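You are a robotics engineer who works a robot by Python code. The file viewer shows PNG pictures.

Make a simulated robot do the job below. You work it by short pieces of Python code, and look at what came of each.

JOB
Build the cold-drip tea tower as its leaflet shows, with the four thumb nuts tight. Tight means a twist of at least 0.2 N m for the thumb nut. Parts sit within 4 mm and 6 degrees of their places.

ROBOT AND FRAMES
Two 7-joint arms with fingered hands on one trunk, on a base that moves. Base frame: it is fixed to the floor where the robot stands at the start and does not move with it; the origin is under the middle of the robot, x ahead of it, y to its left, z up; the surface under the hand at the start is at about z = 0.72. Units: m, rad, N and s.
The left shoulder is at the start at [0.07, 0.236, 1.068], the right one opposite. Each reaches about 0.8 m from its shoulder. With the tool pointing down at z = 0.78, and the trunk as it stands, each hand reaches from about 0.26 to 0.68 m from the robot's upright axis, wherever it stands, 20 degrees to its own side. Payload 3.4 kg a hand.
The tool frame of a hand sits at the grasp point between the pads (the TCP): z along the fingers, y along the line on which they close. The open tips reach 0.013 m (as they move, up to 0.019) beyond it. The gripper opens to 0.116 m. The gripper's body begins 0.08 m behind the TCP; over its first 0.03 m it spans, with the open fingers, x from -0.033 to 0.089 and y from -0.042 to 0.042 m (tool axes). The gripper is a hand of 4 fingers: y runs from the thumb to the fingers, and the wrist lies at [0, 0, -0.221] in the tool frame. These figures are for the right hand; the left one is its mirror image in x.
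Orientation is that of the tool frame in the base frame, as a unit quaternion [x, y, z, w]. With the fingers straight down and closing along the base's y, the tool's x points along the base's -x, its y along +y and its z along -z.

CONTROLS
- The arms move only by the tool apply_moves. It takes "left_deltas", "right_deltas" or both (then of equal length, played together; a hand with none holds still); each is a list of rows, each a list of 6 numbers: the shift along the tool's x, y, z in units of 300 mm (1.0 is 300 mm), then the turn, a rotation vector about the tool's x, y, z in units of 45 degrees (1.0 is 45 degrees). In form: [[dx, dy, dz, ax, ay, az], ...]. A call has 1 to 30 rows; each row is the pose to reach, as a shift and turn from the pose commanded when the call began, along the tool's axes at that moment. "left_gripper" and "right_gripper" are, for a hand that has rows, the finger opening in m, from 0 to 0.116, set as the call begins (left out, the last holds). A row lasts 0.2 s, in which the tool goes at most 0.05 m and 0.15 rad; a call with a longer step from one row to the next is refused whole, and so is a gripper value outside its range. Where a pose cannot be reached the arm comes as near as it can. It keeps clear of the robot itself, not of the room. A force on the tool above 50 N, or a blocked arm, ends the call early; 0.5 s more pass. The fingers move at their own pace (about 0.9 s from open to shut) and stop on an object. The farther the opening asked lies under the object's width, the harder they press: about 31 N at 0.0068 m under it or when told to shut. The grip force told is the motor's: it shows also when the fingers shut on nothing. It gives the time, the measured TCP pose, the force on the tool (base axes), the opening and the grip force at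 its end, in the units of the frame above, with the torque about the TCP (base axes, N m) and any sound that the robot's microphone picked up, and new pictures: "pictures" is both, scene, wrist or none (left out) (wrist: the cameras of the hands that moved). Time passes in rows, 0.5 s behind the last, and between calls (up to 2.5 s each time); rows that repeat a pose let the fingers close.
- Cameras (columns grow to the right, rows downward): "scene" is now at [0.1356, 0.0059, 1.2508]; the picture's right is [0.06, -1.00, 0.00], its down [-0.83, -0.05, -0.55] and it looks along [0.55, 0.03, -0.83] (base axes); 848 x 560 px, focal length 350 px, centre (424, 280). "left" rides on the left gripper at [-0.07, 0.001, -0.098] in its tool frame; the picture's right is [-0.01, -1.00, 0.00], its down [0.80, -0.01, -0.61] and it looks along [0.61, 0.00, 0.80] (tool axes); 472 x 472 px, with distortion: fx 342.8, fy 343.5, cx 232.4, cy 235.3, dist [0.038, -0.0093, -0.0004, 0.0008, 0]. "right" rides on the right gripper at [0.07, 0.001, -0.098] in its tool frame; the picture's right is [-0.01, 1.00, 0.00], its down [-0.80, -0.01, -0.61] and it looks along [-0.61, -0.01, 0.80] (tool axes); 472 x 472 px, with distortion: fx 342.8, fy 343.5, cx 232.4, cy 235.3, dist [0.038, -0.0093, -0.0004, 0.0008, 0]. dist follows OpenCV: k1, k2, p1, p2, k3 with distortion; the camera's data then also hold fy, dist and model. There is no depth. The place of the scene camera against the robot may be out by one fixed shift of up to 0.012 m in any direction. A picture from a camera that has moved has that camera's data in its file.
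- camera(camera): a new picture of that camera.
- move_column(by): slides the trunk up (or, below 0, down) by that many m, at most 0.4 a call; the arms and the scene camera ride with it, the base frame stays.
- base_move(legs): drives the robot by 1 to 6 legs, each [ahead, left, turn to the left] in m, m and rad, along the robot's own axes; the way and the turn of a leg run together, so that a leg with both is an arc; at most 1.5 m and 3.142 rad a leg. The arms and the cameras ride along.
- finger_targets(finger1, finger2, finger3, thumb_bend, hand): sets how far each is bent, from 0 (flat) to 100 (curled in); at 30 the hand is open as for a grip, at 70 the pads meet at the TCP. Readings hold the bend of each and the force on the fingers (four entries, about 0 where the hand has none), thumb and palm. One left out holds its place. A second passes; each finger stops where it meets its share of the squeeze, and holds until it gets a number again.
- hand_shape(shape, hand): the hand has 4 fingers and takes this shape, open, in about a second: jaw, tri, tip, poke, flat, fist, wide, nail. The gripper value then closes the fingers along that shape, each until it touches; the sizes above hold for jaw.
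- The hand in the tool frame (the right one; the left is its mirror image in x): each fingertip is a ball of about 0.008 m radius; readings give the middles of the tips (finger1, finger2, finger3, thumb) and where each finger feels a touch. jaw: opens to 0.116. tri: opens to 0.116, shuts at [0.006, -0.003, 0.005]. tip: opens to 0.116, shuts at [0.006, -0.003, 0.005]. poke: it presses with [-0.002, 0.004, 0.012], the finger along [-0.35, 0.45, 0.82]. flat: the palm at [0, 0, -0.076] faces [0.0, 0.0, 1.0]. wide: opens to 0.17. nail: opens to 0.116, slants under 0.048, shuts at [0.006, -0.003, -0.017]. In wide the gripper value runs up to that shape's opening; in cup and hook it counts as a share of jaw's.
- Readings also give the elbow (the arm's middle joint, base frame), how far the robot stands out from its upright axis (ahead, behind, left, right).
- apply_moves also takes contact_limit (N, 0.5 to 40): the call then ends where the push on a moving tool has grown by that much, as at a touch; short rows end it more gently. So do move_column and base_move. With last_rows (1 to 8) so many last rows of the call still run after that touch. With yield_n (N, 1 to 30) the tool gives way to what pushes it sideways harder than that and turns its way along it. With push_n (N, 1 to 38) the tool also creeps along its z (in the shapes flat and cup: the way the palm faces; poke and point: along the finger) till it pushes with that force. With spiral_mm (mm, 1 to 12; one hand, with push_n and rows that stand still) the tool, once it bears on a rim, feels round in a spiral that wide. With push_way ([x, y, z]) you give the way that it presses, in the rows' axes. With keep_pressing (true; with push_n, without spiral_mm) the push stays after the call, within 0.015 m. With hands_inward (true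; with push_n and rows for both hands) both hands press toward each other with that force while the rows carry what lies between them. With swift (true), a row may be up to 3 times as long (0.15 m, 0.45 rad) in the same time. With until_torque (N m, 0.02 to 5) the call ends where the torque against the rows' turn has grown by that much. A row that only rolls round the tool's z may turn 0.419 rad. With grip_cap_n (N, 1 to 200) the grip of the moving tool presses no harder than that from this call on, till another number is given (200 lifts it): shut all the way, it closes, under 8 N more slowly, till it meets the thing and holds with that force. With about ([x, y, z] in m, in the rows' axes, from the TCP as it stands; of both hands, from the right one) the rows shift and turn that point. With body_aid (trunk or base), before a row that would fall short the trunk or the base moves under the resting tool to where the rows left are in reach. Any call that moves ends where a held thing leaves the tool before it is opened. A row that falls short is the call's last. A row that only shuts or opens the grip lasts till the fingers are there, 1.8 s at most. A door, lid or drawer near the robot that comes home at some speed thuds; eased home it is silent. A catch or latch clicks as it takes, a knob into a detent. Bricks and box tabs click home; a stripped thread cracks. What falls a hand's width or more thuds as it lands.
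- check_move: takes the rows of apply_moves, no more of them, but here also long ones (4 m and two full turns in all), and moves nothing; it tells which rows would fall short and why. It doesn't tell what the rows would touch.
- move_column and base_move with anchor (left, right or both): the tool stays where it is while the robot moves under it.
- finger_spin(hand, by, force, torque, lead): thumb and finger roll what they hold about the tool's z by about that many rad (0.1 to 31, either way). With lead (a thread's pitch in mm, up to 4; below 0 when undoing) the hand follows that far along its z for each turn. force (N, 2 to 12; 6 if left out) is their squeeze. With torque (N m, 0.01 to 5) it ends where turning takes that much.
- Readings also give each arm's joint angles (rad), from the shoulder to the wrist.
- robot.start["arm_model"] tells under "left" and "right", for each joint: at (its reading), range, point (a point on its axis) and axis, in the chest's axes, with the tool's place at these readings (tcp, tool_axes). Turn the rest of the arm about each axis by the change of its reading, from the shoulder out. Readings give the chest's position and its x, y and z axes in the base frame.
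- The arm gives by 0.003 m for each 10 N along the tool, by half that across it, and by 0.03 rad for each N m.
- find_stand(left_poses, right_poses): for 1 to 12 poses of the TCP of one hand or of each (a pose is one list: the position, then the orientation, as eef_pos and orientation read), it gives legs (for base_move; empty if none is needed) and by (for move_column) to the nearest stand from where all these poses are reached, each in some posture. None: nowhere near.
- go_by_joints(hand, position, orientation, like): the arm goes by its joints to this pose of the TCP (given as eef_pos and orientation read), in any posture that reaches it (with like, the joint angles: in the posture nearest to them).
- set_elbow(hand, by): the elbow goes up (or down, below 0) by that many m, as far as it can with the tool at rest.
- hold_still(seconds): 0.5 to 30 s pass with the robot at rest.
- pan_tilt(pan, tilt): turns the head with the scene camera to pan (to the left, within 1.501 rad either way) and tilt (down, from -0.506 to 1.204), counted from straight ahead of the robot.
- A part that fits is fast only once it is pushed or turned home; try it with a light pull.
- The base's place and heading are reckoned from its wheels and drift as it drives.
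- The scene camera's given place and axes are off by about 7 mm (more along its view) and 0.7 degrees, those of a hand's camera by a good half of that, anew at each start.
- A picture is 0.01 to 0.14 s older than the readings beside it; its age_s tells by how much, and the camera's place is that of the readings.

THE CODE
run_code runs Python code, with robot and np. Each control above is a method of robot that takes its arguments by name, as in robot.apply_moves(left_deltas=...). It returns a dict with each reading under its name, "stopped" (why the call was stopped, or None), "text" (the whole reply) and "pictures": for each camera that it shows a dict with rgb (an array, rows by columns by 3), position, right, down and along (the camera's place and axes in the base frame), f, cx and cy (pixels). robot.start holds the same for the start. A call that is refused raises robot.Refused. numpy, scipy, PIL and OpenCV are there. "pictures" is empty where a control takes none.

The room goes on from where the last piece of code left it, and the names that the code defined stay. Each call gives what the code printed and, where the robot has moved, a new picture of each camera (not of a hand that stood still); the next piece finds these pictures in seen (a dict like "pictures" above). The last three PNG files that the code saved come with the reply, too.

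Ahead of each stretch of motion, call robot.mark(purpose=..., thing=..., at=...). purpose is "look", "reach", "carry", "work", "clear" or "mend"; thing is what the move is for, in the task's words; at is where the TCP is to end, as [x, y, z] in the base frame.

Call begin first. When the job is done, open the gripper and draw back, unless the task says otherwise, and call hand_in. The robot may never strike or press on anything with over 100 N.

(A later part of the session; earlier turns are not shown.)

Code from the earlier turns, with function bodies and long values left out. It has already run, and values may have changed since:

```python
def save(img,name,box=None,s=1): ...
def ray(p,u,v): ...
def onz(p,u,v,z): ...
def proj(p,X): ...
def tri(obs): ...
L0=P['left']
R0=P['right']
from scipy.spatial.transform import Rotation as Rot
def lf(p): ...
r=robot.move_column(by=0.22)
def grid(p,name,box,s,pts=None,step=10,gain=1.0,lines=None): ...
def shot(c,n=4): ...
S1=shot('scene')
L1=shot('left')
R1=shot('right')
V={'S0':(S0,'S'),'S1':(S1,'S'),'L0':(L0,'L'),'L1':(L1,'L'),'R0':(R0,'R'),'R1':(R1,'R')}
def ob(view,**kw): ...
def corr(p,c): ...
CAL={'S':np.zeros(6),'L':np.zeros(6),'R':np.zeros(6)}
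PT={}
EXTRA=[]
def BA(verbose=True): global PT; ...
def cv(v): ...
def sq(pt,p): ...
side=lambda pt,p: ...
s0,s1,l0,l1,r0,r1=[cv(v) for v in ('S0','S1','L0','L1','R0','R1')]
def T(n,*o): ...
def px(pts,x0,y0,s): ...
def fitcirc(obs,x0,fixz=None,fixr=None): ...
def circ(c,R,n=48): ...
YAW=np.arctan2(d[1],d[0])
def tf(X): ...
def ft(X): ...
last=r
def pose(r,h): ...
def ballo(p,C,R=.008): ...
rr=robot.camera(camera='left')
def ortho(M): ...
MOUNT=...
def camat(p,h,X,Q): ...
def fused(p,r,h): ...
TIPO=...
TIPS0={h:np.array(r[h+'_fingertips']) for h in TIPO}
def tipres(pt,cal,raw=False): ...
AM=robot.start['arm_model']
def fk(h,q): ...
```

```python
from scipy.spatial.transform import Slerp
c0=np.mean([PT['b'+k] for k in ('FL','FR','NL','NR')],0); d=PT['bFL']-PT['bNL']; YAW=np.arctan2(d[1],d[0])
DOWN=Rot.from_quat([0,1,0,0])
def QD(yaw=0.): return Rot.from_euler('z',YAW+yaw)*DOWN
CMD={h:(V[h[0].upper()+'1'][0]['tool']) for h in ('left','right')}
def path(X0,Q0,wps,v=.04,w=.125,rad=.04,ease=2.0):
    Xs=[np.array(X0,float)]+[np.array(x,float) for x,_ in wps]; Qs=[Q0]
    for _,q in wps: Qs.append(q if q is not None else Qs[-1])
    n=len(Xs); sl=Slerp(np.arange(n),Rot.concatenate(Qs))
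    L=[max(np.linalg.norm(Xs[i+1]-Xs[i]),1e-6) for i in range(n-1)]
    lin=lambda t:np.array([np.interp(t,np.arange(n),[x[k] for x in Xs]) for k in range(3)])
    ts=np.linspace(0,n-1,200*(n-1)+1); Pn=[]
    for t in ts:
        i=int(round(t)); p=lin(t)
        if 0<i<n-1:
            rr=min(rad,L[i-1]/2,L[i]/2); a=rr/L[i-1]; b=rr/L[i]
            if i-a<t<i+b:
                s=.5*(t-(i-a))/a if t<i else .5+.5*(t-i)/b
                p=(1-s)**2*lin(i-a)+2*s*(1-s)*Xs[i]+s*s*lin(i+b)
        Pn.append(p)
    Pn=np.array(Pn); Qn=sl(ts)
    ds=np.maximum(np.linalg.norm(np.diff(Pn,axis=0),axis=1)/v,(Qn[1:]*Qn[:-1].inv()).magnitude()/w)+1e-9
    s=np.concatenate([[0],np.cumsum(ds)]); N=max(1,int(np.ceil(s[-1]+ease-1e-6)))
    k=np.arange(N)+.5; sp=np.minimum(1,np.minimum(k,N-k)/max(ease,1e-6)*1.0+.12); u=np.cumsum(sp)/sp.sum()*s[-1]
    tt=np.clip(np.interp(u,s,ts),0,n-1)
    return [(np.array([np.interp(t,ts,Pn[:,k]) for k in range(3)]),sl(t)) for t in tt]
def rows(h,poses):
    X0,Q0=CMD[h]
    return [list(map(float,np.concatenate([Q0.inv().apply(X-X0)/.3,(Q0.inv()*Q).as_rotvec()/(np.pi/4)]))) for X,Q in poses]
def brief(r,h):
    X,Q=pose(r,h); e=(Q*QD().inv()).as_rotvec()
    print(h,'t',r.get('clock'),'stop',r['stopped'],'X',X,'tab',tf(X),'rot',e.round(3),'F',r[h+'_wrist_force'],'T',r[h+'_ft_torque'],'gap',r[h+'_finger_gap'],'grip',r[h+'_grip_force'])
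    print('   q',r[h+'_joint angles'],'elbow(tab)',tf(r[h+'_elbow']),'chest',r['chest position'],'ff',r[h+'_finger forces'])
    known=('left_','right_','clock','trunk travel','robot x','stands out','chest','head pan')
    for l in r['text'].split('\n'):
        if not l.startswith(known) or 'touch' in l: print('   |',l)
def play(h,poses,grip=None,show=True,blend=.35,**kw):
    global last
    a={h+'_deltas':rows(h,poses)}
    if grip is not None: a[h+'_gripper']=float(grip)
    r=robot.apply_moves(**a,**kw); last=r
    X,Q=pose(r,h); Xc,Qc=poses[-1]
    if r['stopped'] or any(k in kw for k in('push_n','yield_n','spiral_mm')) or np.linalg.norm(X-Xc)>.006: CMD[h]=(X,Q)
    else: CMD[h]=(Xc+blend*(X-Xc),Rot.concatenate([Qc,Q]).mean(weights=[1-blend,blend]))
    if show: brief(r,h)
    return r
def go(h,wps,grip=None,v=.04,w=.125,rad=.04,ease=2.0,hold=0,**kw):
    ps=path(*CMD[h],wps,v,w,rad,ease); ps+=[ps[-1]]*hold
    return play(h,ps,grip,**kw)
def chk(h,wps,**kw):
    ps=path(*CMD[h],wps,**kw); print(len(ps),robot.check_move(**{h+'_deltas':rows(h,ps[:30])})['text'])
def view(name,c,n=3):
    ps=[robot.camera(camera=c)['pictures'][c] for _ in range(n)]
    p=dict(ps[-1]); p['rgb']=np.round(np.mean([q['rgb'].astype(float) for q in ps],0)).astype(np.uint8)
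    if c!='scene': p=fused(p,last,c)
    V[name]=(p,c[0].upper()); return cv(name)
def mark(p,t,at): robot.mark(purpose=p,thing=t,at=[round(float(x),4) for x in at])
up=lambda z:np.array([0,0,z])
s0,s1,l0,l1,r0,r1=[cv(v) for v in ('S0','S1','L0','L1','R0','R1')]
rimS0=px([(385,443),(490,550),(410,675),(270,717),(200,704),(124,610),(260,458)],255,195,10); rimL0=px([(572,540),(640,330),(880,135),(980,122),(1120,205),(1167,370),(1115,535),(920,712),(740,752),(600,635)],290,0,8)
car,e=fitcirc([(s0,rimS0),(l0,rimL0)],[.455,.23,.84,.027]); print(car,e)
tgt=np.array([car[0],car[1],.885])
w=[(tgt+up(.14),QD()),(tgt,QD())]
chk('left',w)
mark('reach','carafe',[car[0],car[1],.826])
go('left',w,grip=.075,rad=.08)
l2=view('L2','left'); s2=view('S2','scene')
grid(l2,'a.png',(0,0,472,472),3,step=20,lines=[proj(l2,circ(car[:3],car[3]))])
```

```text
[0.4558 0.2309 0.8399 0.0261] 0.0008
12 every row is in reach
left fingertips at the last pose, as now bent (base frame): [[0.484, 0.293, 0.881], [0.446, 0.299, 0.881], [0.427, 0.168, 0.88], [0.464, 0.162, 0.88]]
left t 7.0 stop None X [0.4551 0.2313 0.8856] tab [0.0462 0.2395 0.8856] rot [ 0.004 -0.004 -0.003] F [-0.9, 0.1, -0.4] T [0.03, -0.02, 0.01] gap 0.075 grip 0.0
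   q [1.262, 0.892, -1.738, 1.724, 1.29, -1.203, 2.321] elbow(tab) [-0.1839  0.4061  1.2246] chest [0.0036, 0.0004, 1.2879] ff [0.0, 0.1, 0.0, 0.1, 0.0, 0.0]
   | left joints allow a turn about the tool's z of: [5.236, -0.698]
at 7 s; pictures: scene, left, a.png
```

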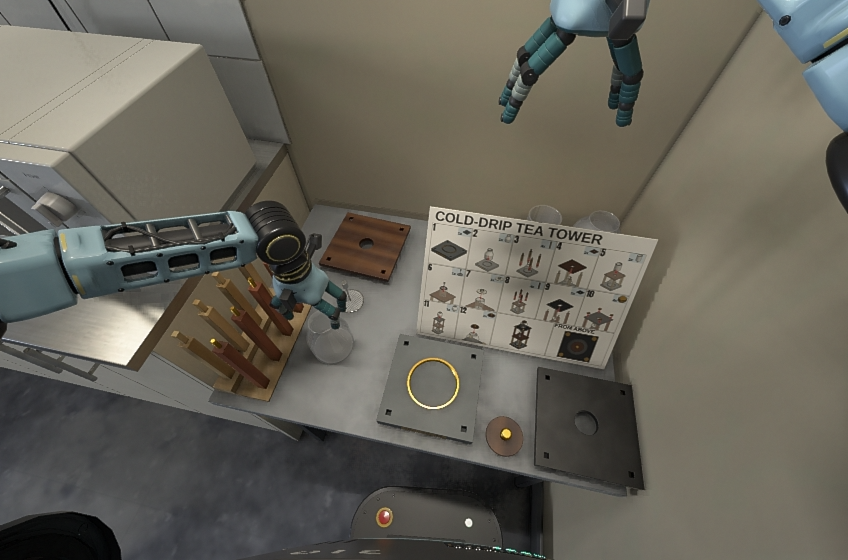

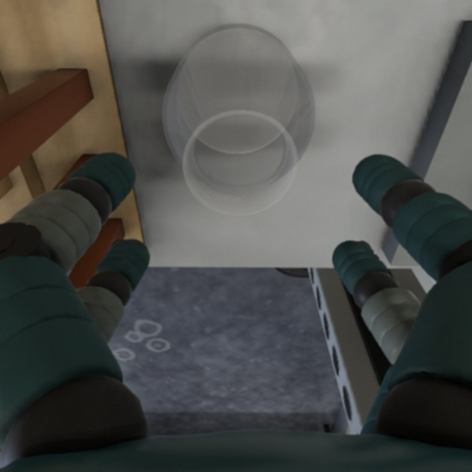

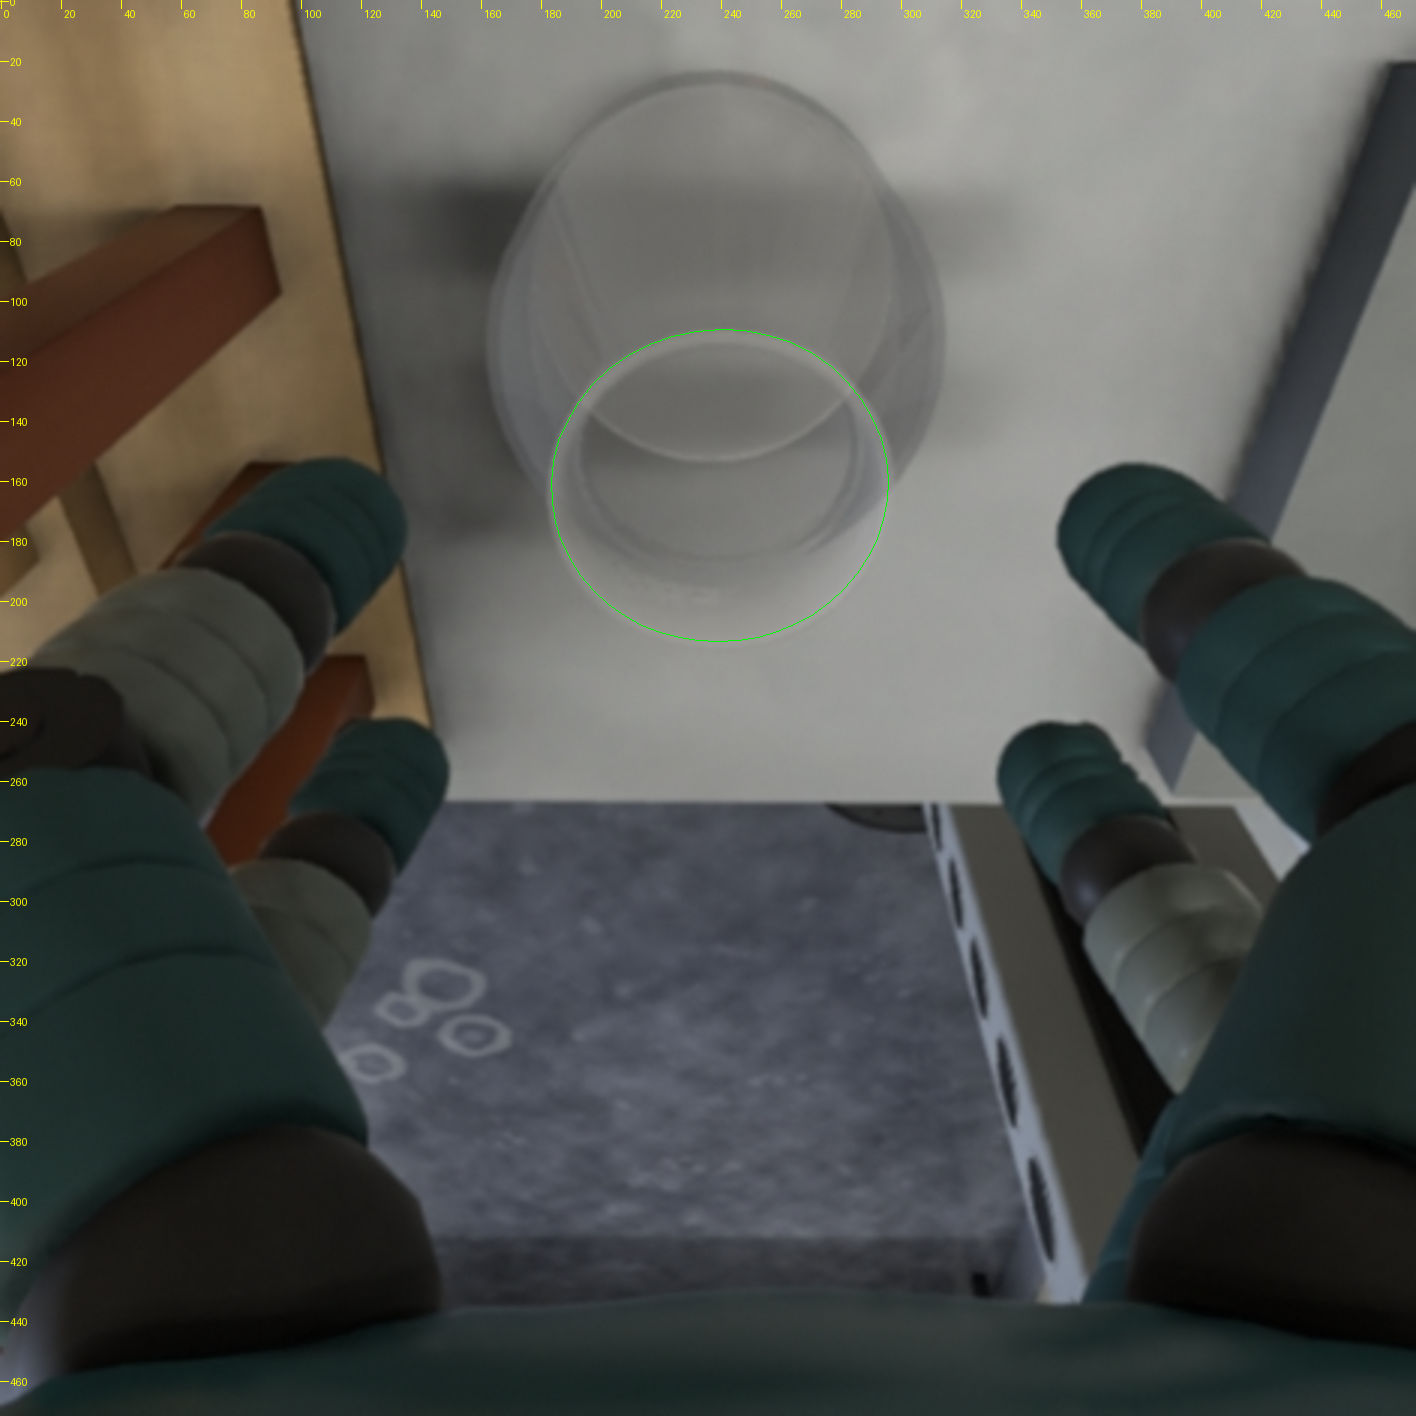

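```python
g=np.array([car[0],car[1],.829])
go('left',[(g,QD())],v=.03,ease=1.5,show=False)
r=play('left',[CMD['left']],grip=0.0,grip_cap_n=15)
print(r['left_fingertips'],r['left_bend'])
mark('carry','carafe',[c0[0],c0[1],.857])
r=go('left',[(g+up(.06),QD()),(np.array([c0[0],c0[1],g[2]+.075]),QD()),(np.array([c0[0],c0[1],g[2]+.045]),QD())],v=.035,rad=.03)
l3=view('L3','left')
X,Q=l3['tool']
grid(l3,'a.png',(0,0,472,472),3,step=20,lines=[proj(l3,circ(X+up(.011),.0261)),proj(l3,circ(X+up(-.106),.044)),proj(l3,circ([c0[0],c0[1],.752],.051))],pts=proj(l3,[PT['b'+k] for k in('FL','FR','NL','NR')]))
```

```text
left t 10.4 stop None X [0.4542 0.2295 0.8296] tab [0.0455 0.2375 0.8296] rot [ 0.004 -0.002 -0.003] F [0.5, -0.6, 0.3] T [-0.01, 0.02, 0.03] gap 0.0335 grip 10.5
   q [1.178, 0.806, -1.785, 1.58, 1.253, -1.087, 2.302] elbow(tab) [-0.1725  0.3941  1.203 ] chest [0.0038, 0.0004, 1.2874] ff [8.1, 8.7, 7.4, 0.0, 9.1, 0.0]
   | left_touch: [[-0.0152, 0.0218, 0.0032], [0.0149, 0.0204, 0.0042], [0.0147, -0.0177, 0.0025], [-0.015, -0.0193, 0.004]]
   | left joints allow a turn about the tool's z of: [5.236, -0.698]
[[-0.0185, 0.0264, 0.0038], [0.0188, 0.0257, 0.0042], [0.0184, -0.0223, 0.0044], [-0.0191, -0.0244, 0.0041]] [58.0, 58.0, 60.0, 59.0]
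left t 13.4 stop None X [0.3748 0.0018 0.8746] tab [0.0009 0.0006 0.8746] rot [ 0.004  0.002 -0.003] F [0.1, -0.2, -1.5] T [-0.03, -0.02, 0.01] gap 0.0325 grip 14.4
   q [1.19, 0.295, -1.766, 1.682, 1.161, -1.326, 2.896] elbow(tab) [-0.0974  0.2772  1.1838] chest [0.004, -0.0001, 1.289] ff [13.9, 15.3, 13.7, 0.0, 15.3, 0.1]
   | left_touch: [[-0.0157, 0.022, 0.004], [0.0146, 0.0216, 0.0041], [0.0145, -0.0176, 0.0035], [-0.0148, -0.0187, 0.0036]]
   | left joints allow a turn about the tool's z of: [5.934, -0.873]
at 13 s; pictures: scene, left, a.png
```

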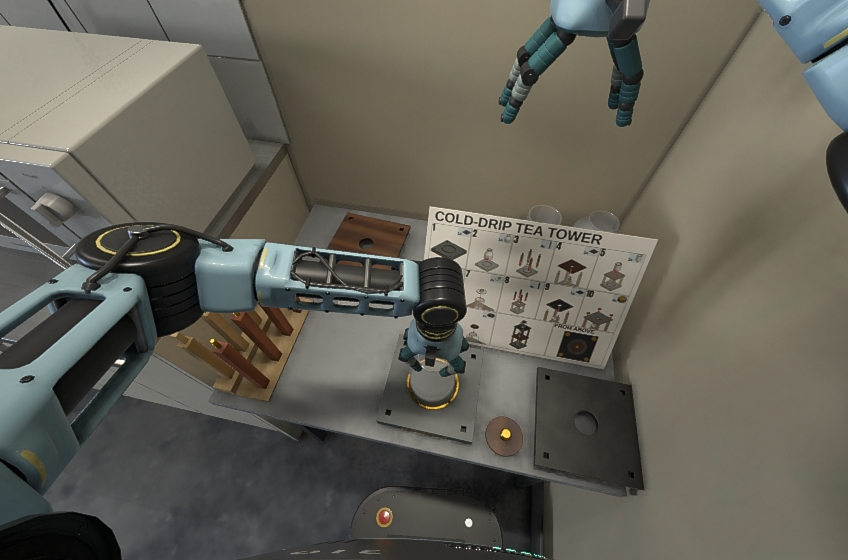

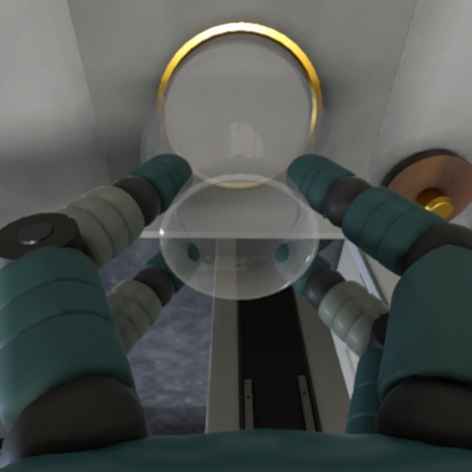

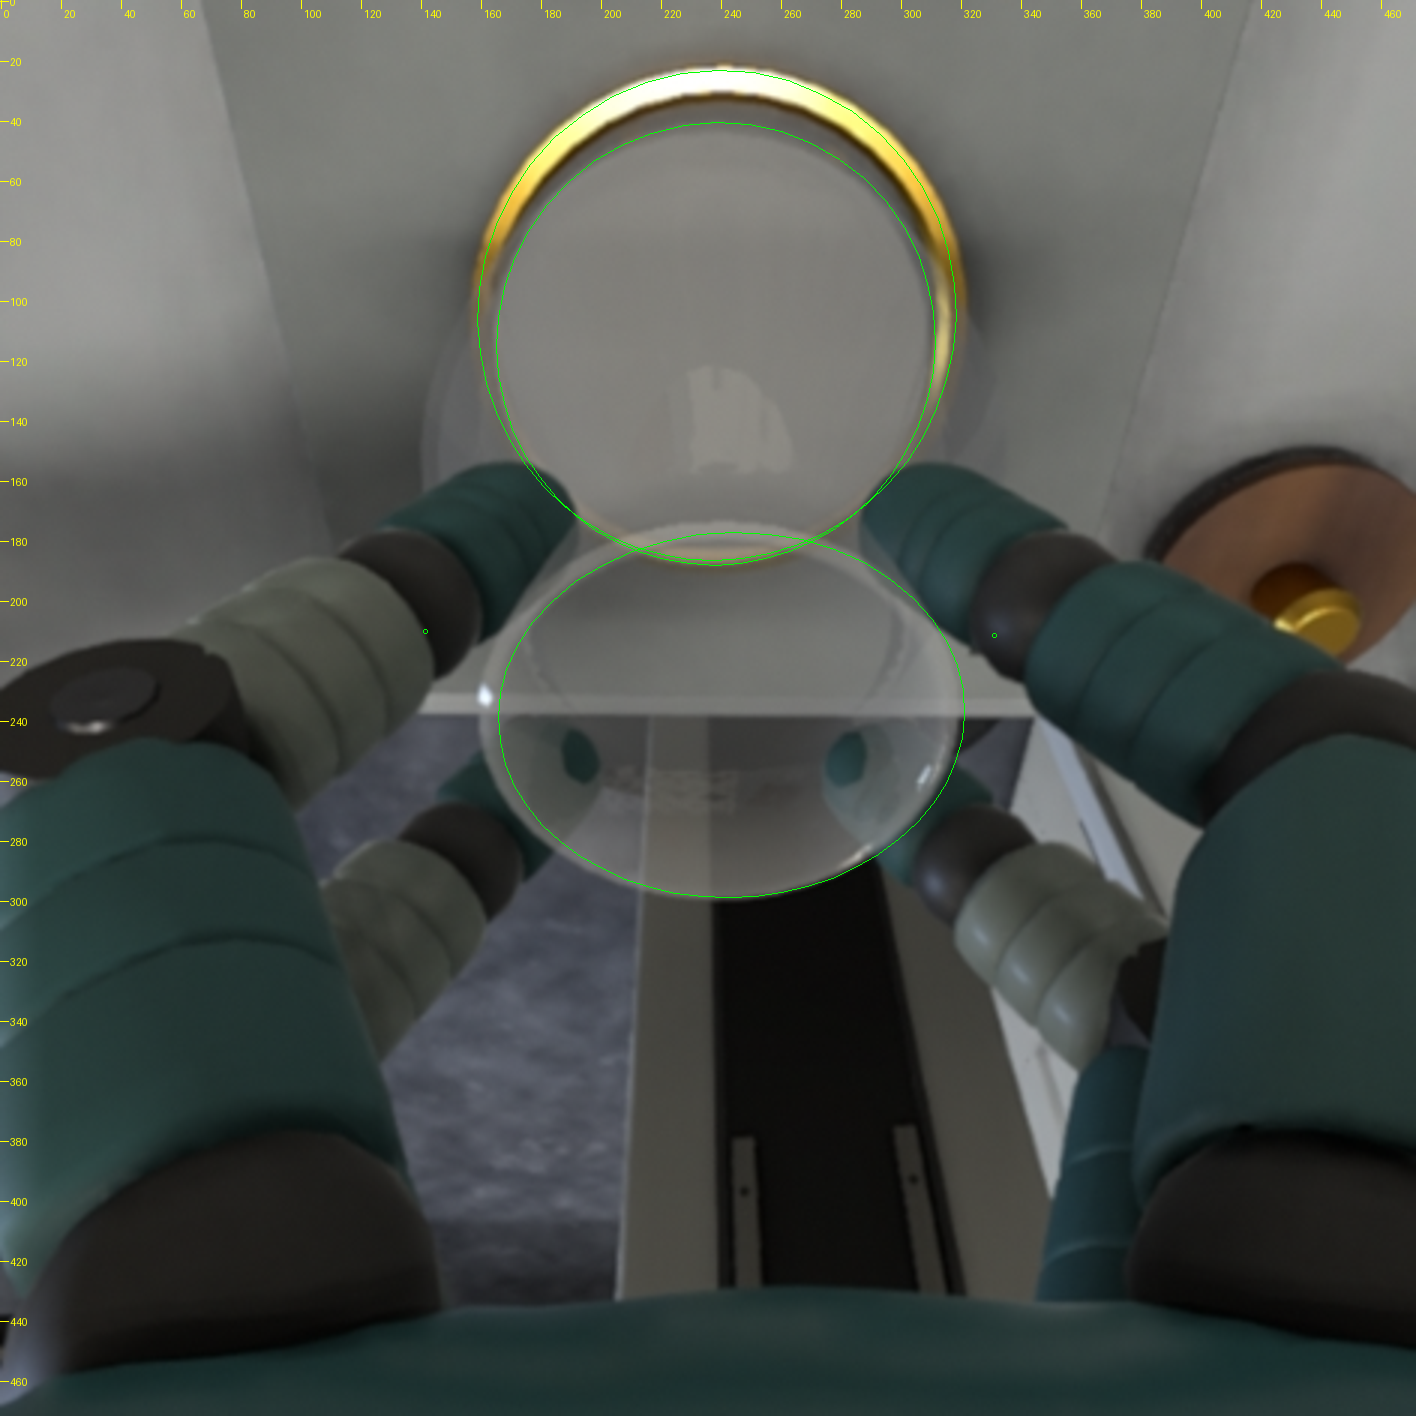

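```python
t=ft([-.001,-.001,0])
r=go('left',[(t+up(.862),QD()),(t+up(.848),QD())],v=.005,ease=0,rad=.002,contact_limit=3,pictures='wrist')
l4=view('L4','left'); X,Q=l4['tool']
grid(l4,'a.png',(100,0,380,320),4,step=20,lines=[proj(l4,circ([c0[0],c0[1],.752],.051))])
```

```text
left t 15.1 stop stopped in row 6 (left hand): the force on the tool changed by as much as was asked; the commanded pose now lies on the row's line, as far along as the tool got X [0.3733 0.001  0.8564] tab [-0.0005 -0.0004  0.8564] rot [ 0.004  0.002 -0.003] F [-0.2, 0.0, -0.9] T [-0.02, 0.0, -0.04] gap 0.0325 grip 14.5
   q [1.168, 0.276, -1.794, 1.646, 1.14, -1.292, 2.896] elbow(tab) [-0.0974  0.2743  1.1737] chest [0.0039, -0.0003, 1.2894] ff [14.7, 15.5, 14.4, 0.1, 15.9, 0.0]
   | left_touch: [[-0.015, 0.0226, 0.0027], [0.0156, 0.0214, 0.0049], [0.0151, -0.0187, 0.0027], [-0.0149, -0.0191, 0.0036]]
   | left joints allow a turn about the tool's z of: [5.934, -0.873]
   | stopped in row 6 (left hand): the force on the tool changed by as much as was asked; the commanded pose now lies on the row's line, as far along as the tool got
at 15 s; pictures: scene, left, a.png
```

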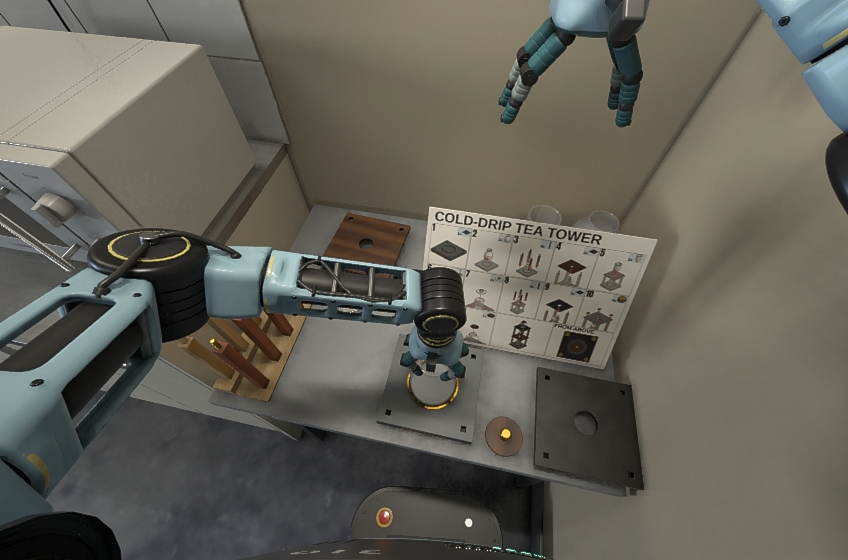

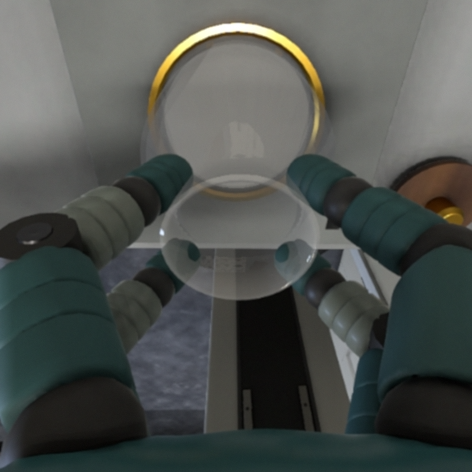

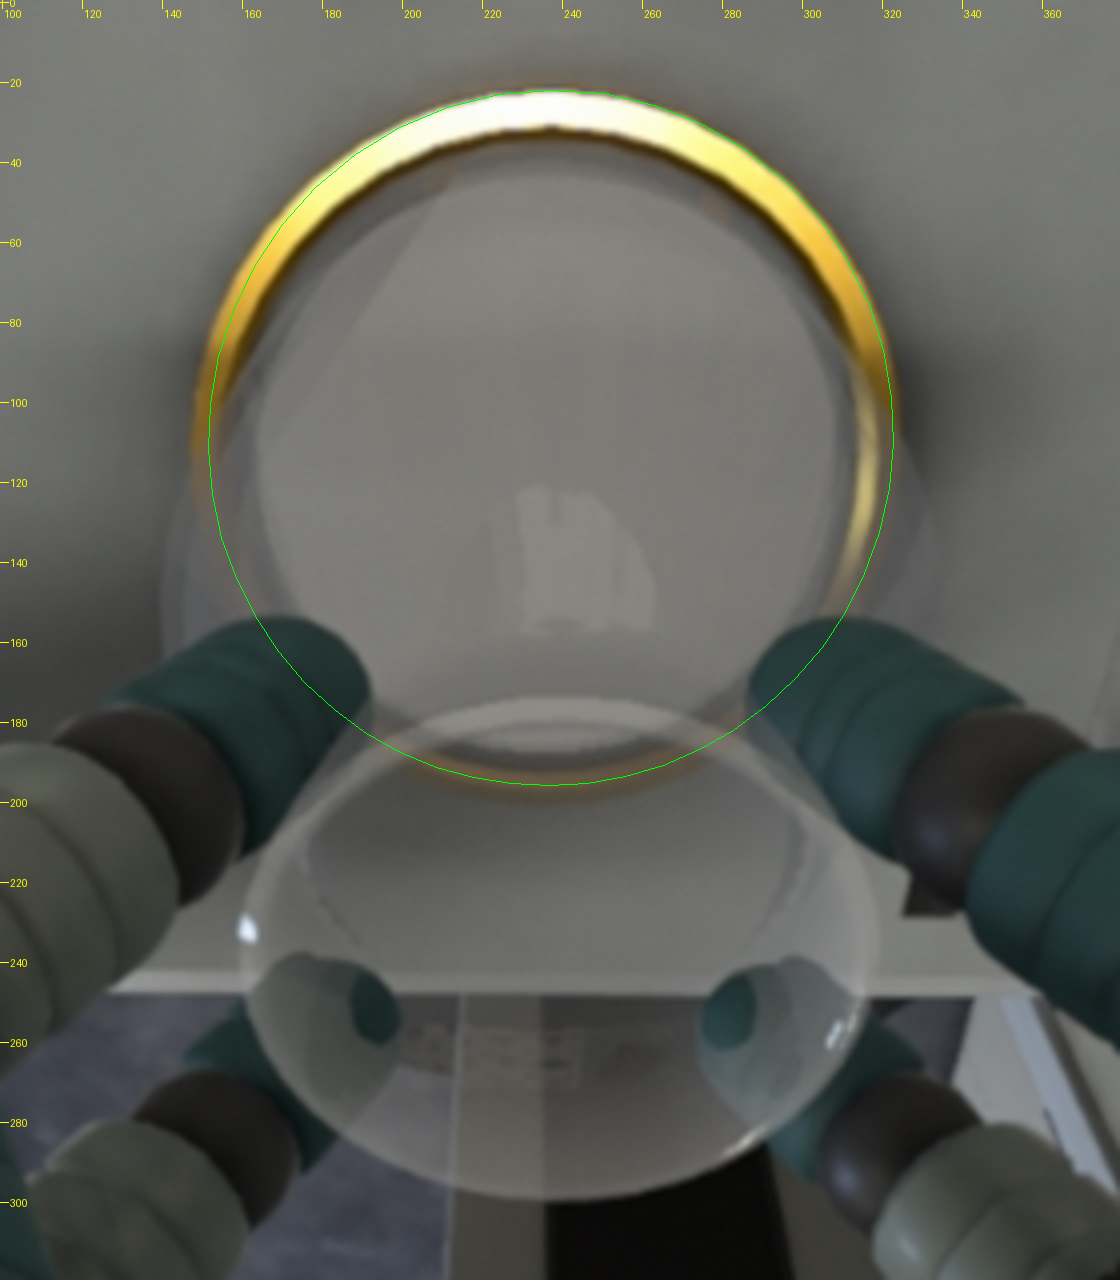

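```python
X,Q=CMD['left']
mark('clear','carafe',X+up(.06))
ps=[(X,QD())]*2+path(X,QD(),[(X+up(.06),QD())],v=.035,ease=1)
play('left',ps,grip=.075)
mark('reach','lower post',PT['l1']+up(-.04))
r=robot.hand_shape(shape='tri',hand='left'); last=r; brief(r,'left'); print(r['left_fingertips'],r['left_bend'])
```

```text
left t 17.1 stop None X [0.372  0.0012 0.9158] tab [-0.0018 -0.0004  0.9158] rot [-0.004  0.     0.007] F [-0.5, 0.0, -0.3] T [-0.02, -0.01, -0.01] gap 0.0746 grip 0.0
   q [1.243, 0.33, -1.707, 1.784, 1.21, -1.401, 2.934] elbow(tab) [-0.0956  0.2866  1.196 ] chest [0.0037, -0.0002, 1.2894] ff [0.0, 0.1, 0.0, 0.1, 0.1, 0.0]
   | left joints allow a turn about the tool's z of: [5.934, -0.698]
left t 18.0 stop None X [0.3729 0.0028 0.9164] tab [-0.0011  0.0013  0.9164] rot [-0.004  0.     0.007] F [-0.5, -1.1, 0.1] T [0.02, -0.01, -0.02] gap 0.1142 grip 0.1
   q [1.241, 0.332, -1.707, 1.784, 1.21, -1.401, 2.932] elbow(tab) [-0.0956  0.2866  1.196 ] chest [0.0038, -0.0002, 1.2894] ff [0.0, 0.0, 0.0, 0.0, 0.0, 0.0]
[[-0.0191, 0.0659, 0.0035], [0.0191, 0.0652, 0.0046], [0.0191, -0.0651, 0.0041], [-0.0185, -0.0641, 0.0046]] [30.0, 31.0, 30.0, 31.0]
at 18 s; pictures: scene, left
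```

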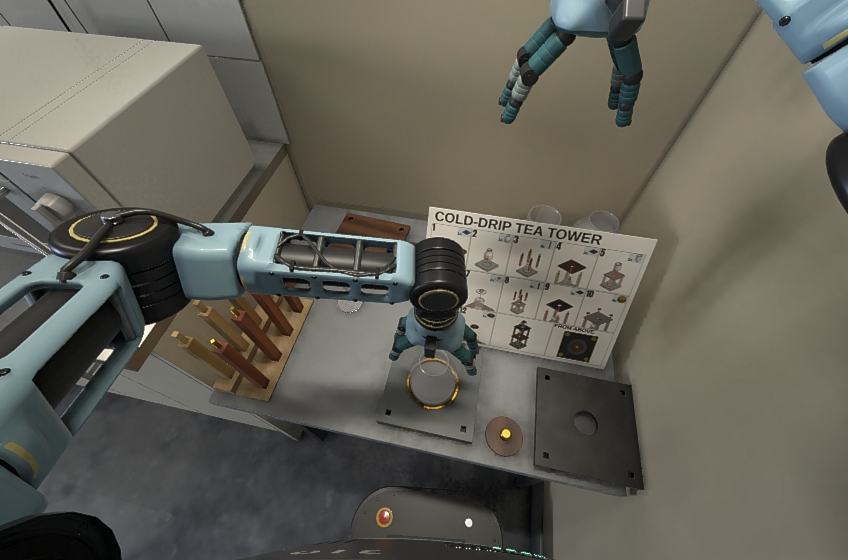

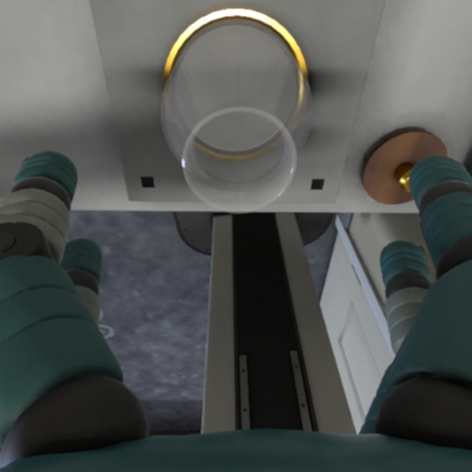

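```python
X,Q=CMD['left']
tg=PT['l1']*[1,1,0]+up(.985)
w=[(X+np.array([0,.08,.085]),QD(-.9)),(tg+np.array([0,-.08,.02]),QD(-2.5)),(tg,QD(-np.pi+1e-4))]
chk('left',w,w=.14)
mark('reach','lower post',PT['l1']+up(-.04))
r=go('left',w,grip=.04,w=.14,ease=1.5)
print(r['left_fingertips'],r['left_bend'])
l5=view('L5','left'); s5=view('S5','scene')
grid(l5,'a.png',(0,0,472,472),3,step=20,pts=proj(l5,[PT[k] for k in('l1','l2','l3','l4','u1','u2','u3','u4','n1','n2')]))
```

```text
25 left hand would fall short: row 25 (row 25: joint 7 at its end (1 is at the shoulder); short by 0.001 m and 1.937 rad; another posture of the arm reaches the last pose; with body_aid the robot looks for a place from which the rows are in reach)
left fingertips at the last pose, as now bent (base frame): [[0.339, 0.367, 0.98], [0.377, 0.363, 0.979], [0.396, 0.491, 0.979], [0.359, 0.497, 0.978]]
left t 24.0 stop None X [0.3676 0.4323 0.9832] tab [-0.0703  0.4252  0.9832] rot [ 0.006 -0.004 -3.14 ] F [-0.1, -0.2, 0.6] T [-0.02, -0.01, 0.01] gap 0.0386 grip 0.1
   q [1.449, 1.637, -1.705, 1.997, 1.471, -1.33, -1.346] elbow(tab) [-0.3694  0.4602  1.281 ] chest [0.0039, 0.0011, 1.2844] ff [0.0, 0.0, 0.0, 0.1, 0.0, 0.1]
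   | left joints allow a turn about the tool's z of: [1.571, -4.363]
[[-0.0198, 0.0275, 0.0047], [0.0191, 0.028, 0.0046], [0.0191, -0.0277, 0.0049], [-0.0176, -0.0279, 0.0056]] [56.0, 56.0, 56.0, 57.0]
at 24 s; pictures: scene, left, a.png
```

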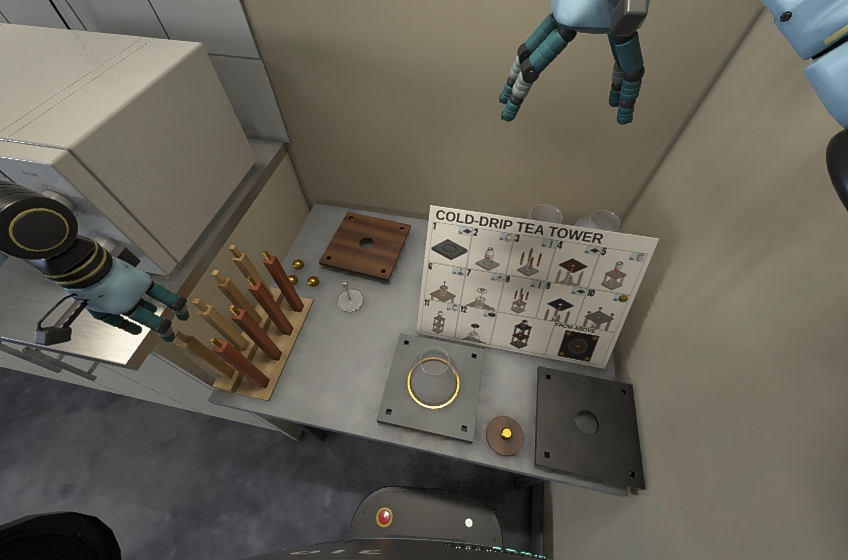

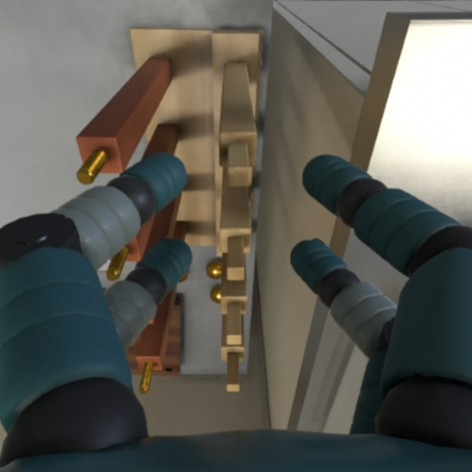

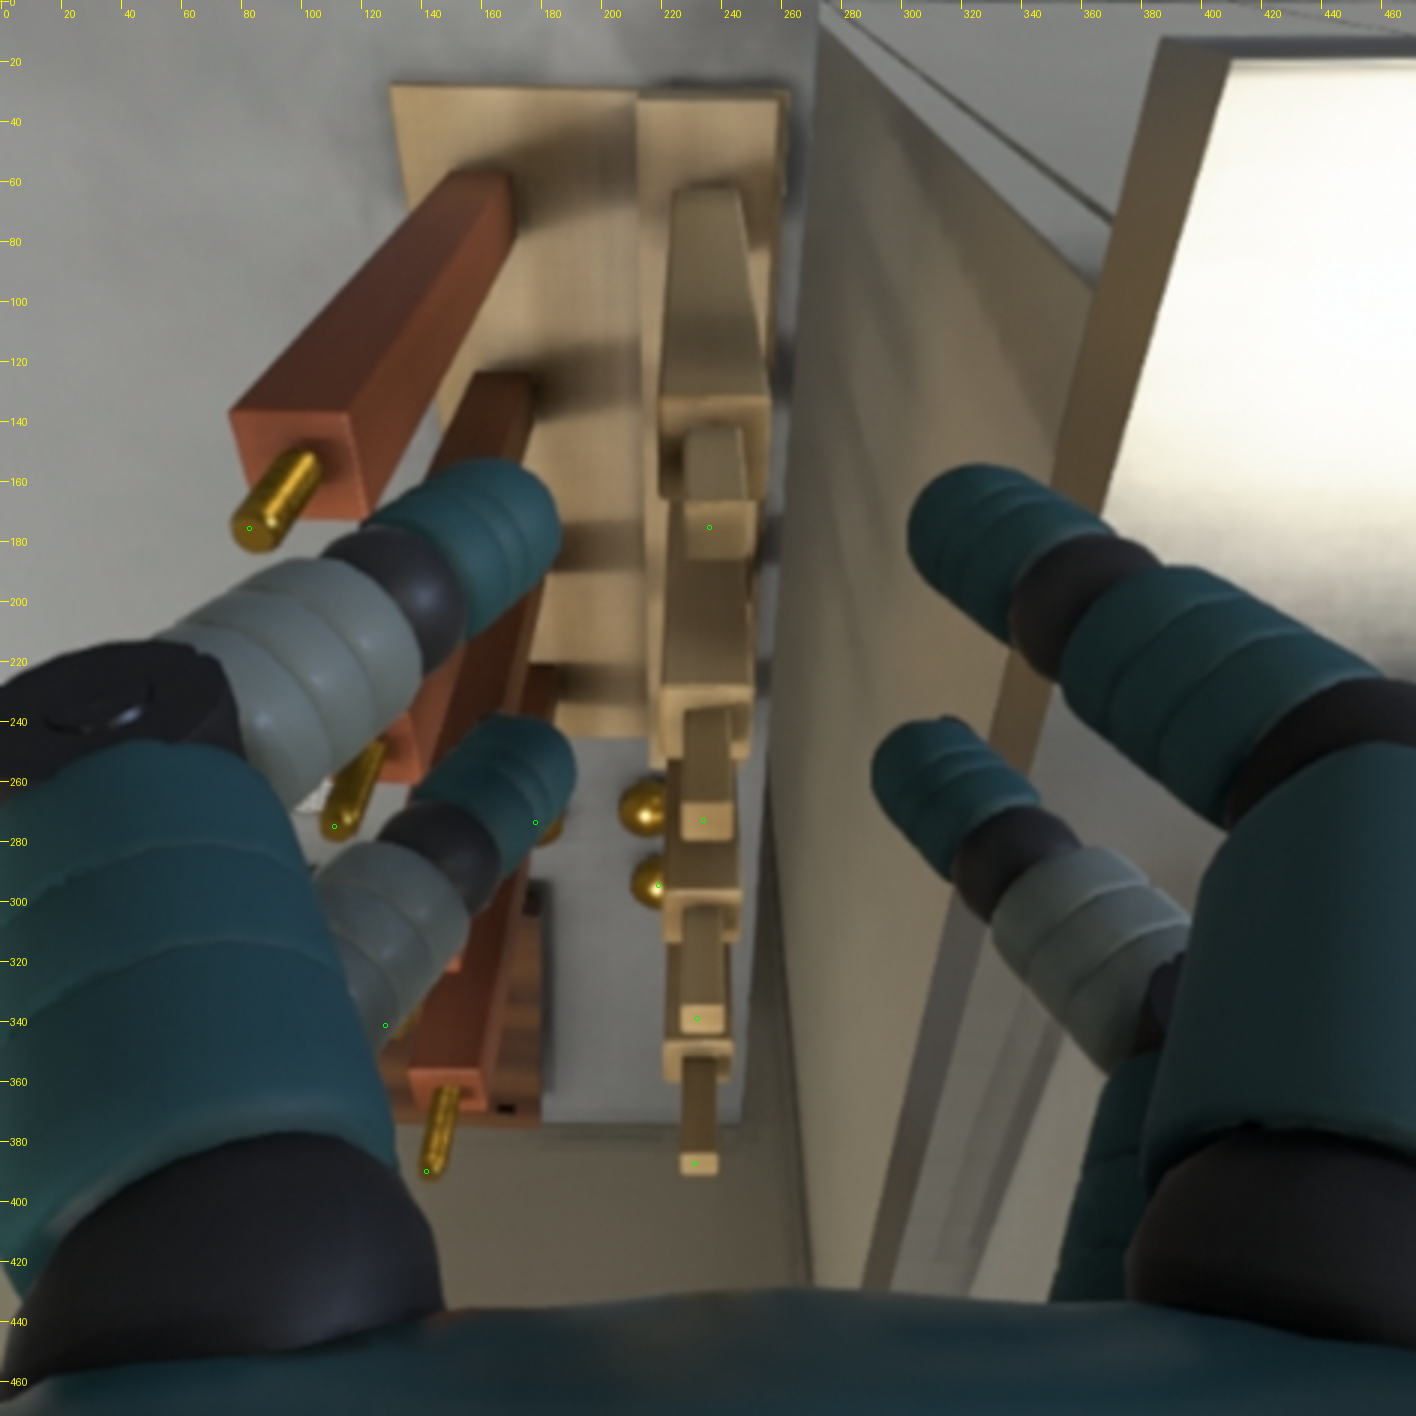

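```python
grid(l5,'a.png',(200,50,280,200),9,gain=1.3)
grid(l5,'b.png',(120,220,280,400),8,gain=1.3)
grid(l5,'c.png',(60,45,190,195),9,gain=1.3)
```

```text
at 24 s; pictures: a.png, b.png, c.png
```

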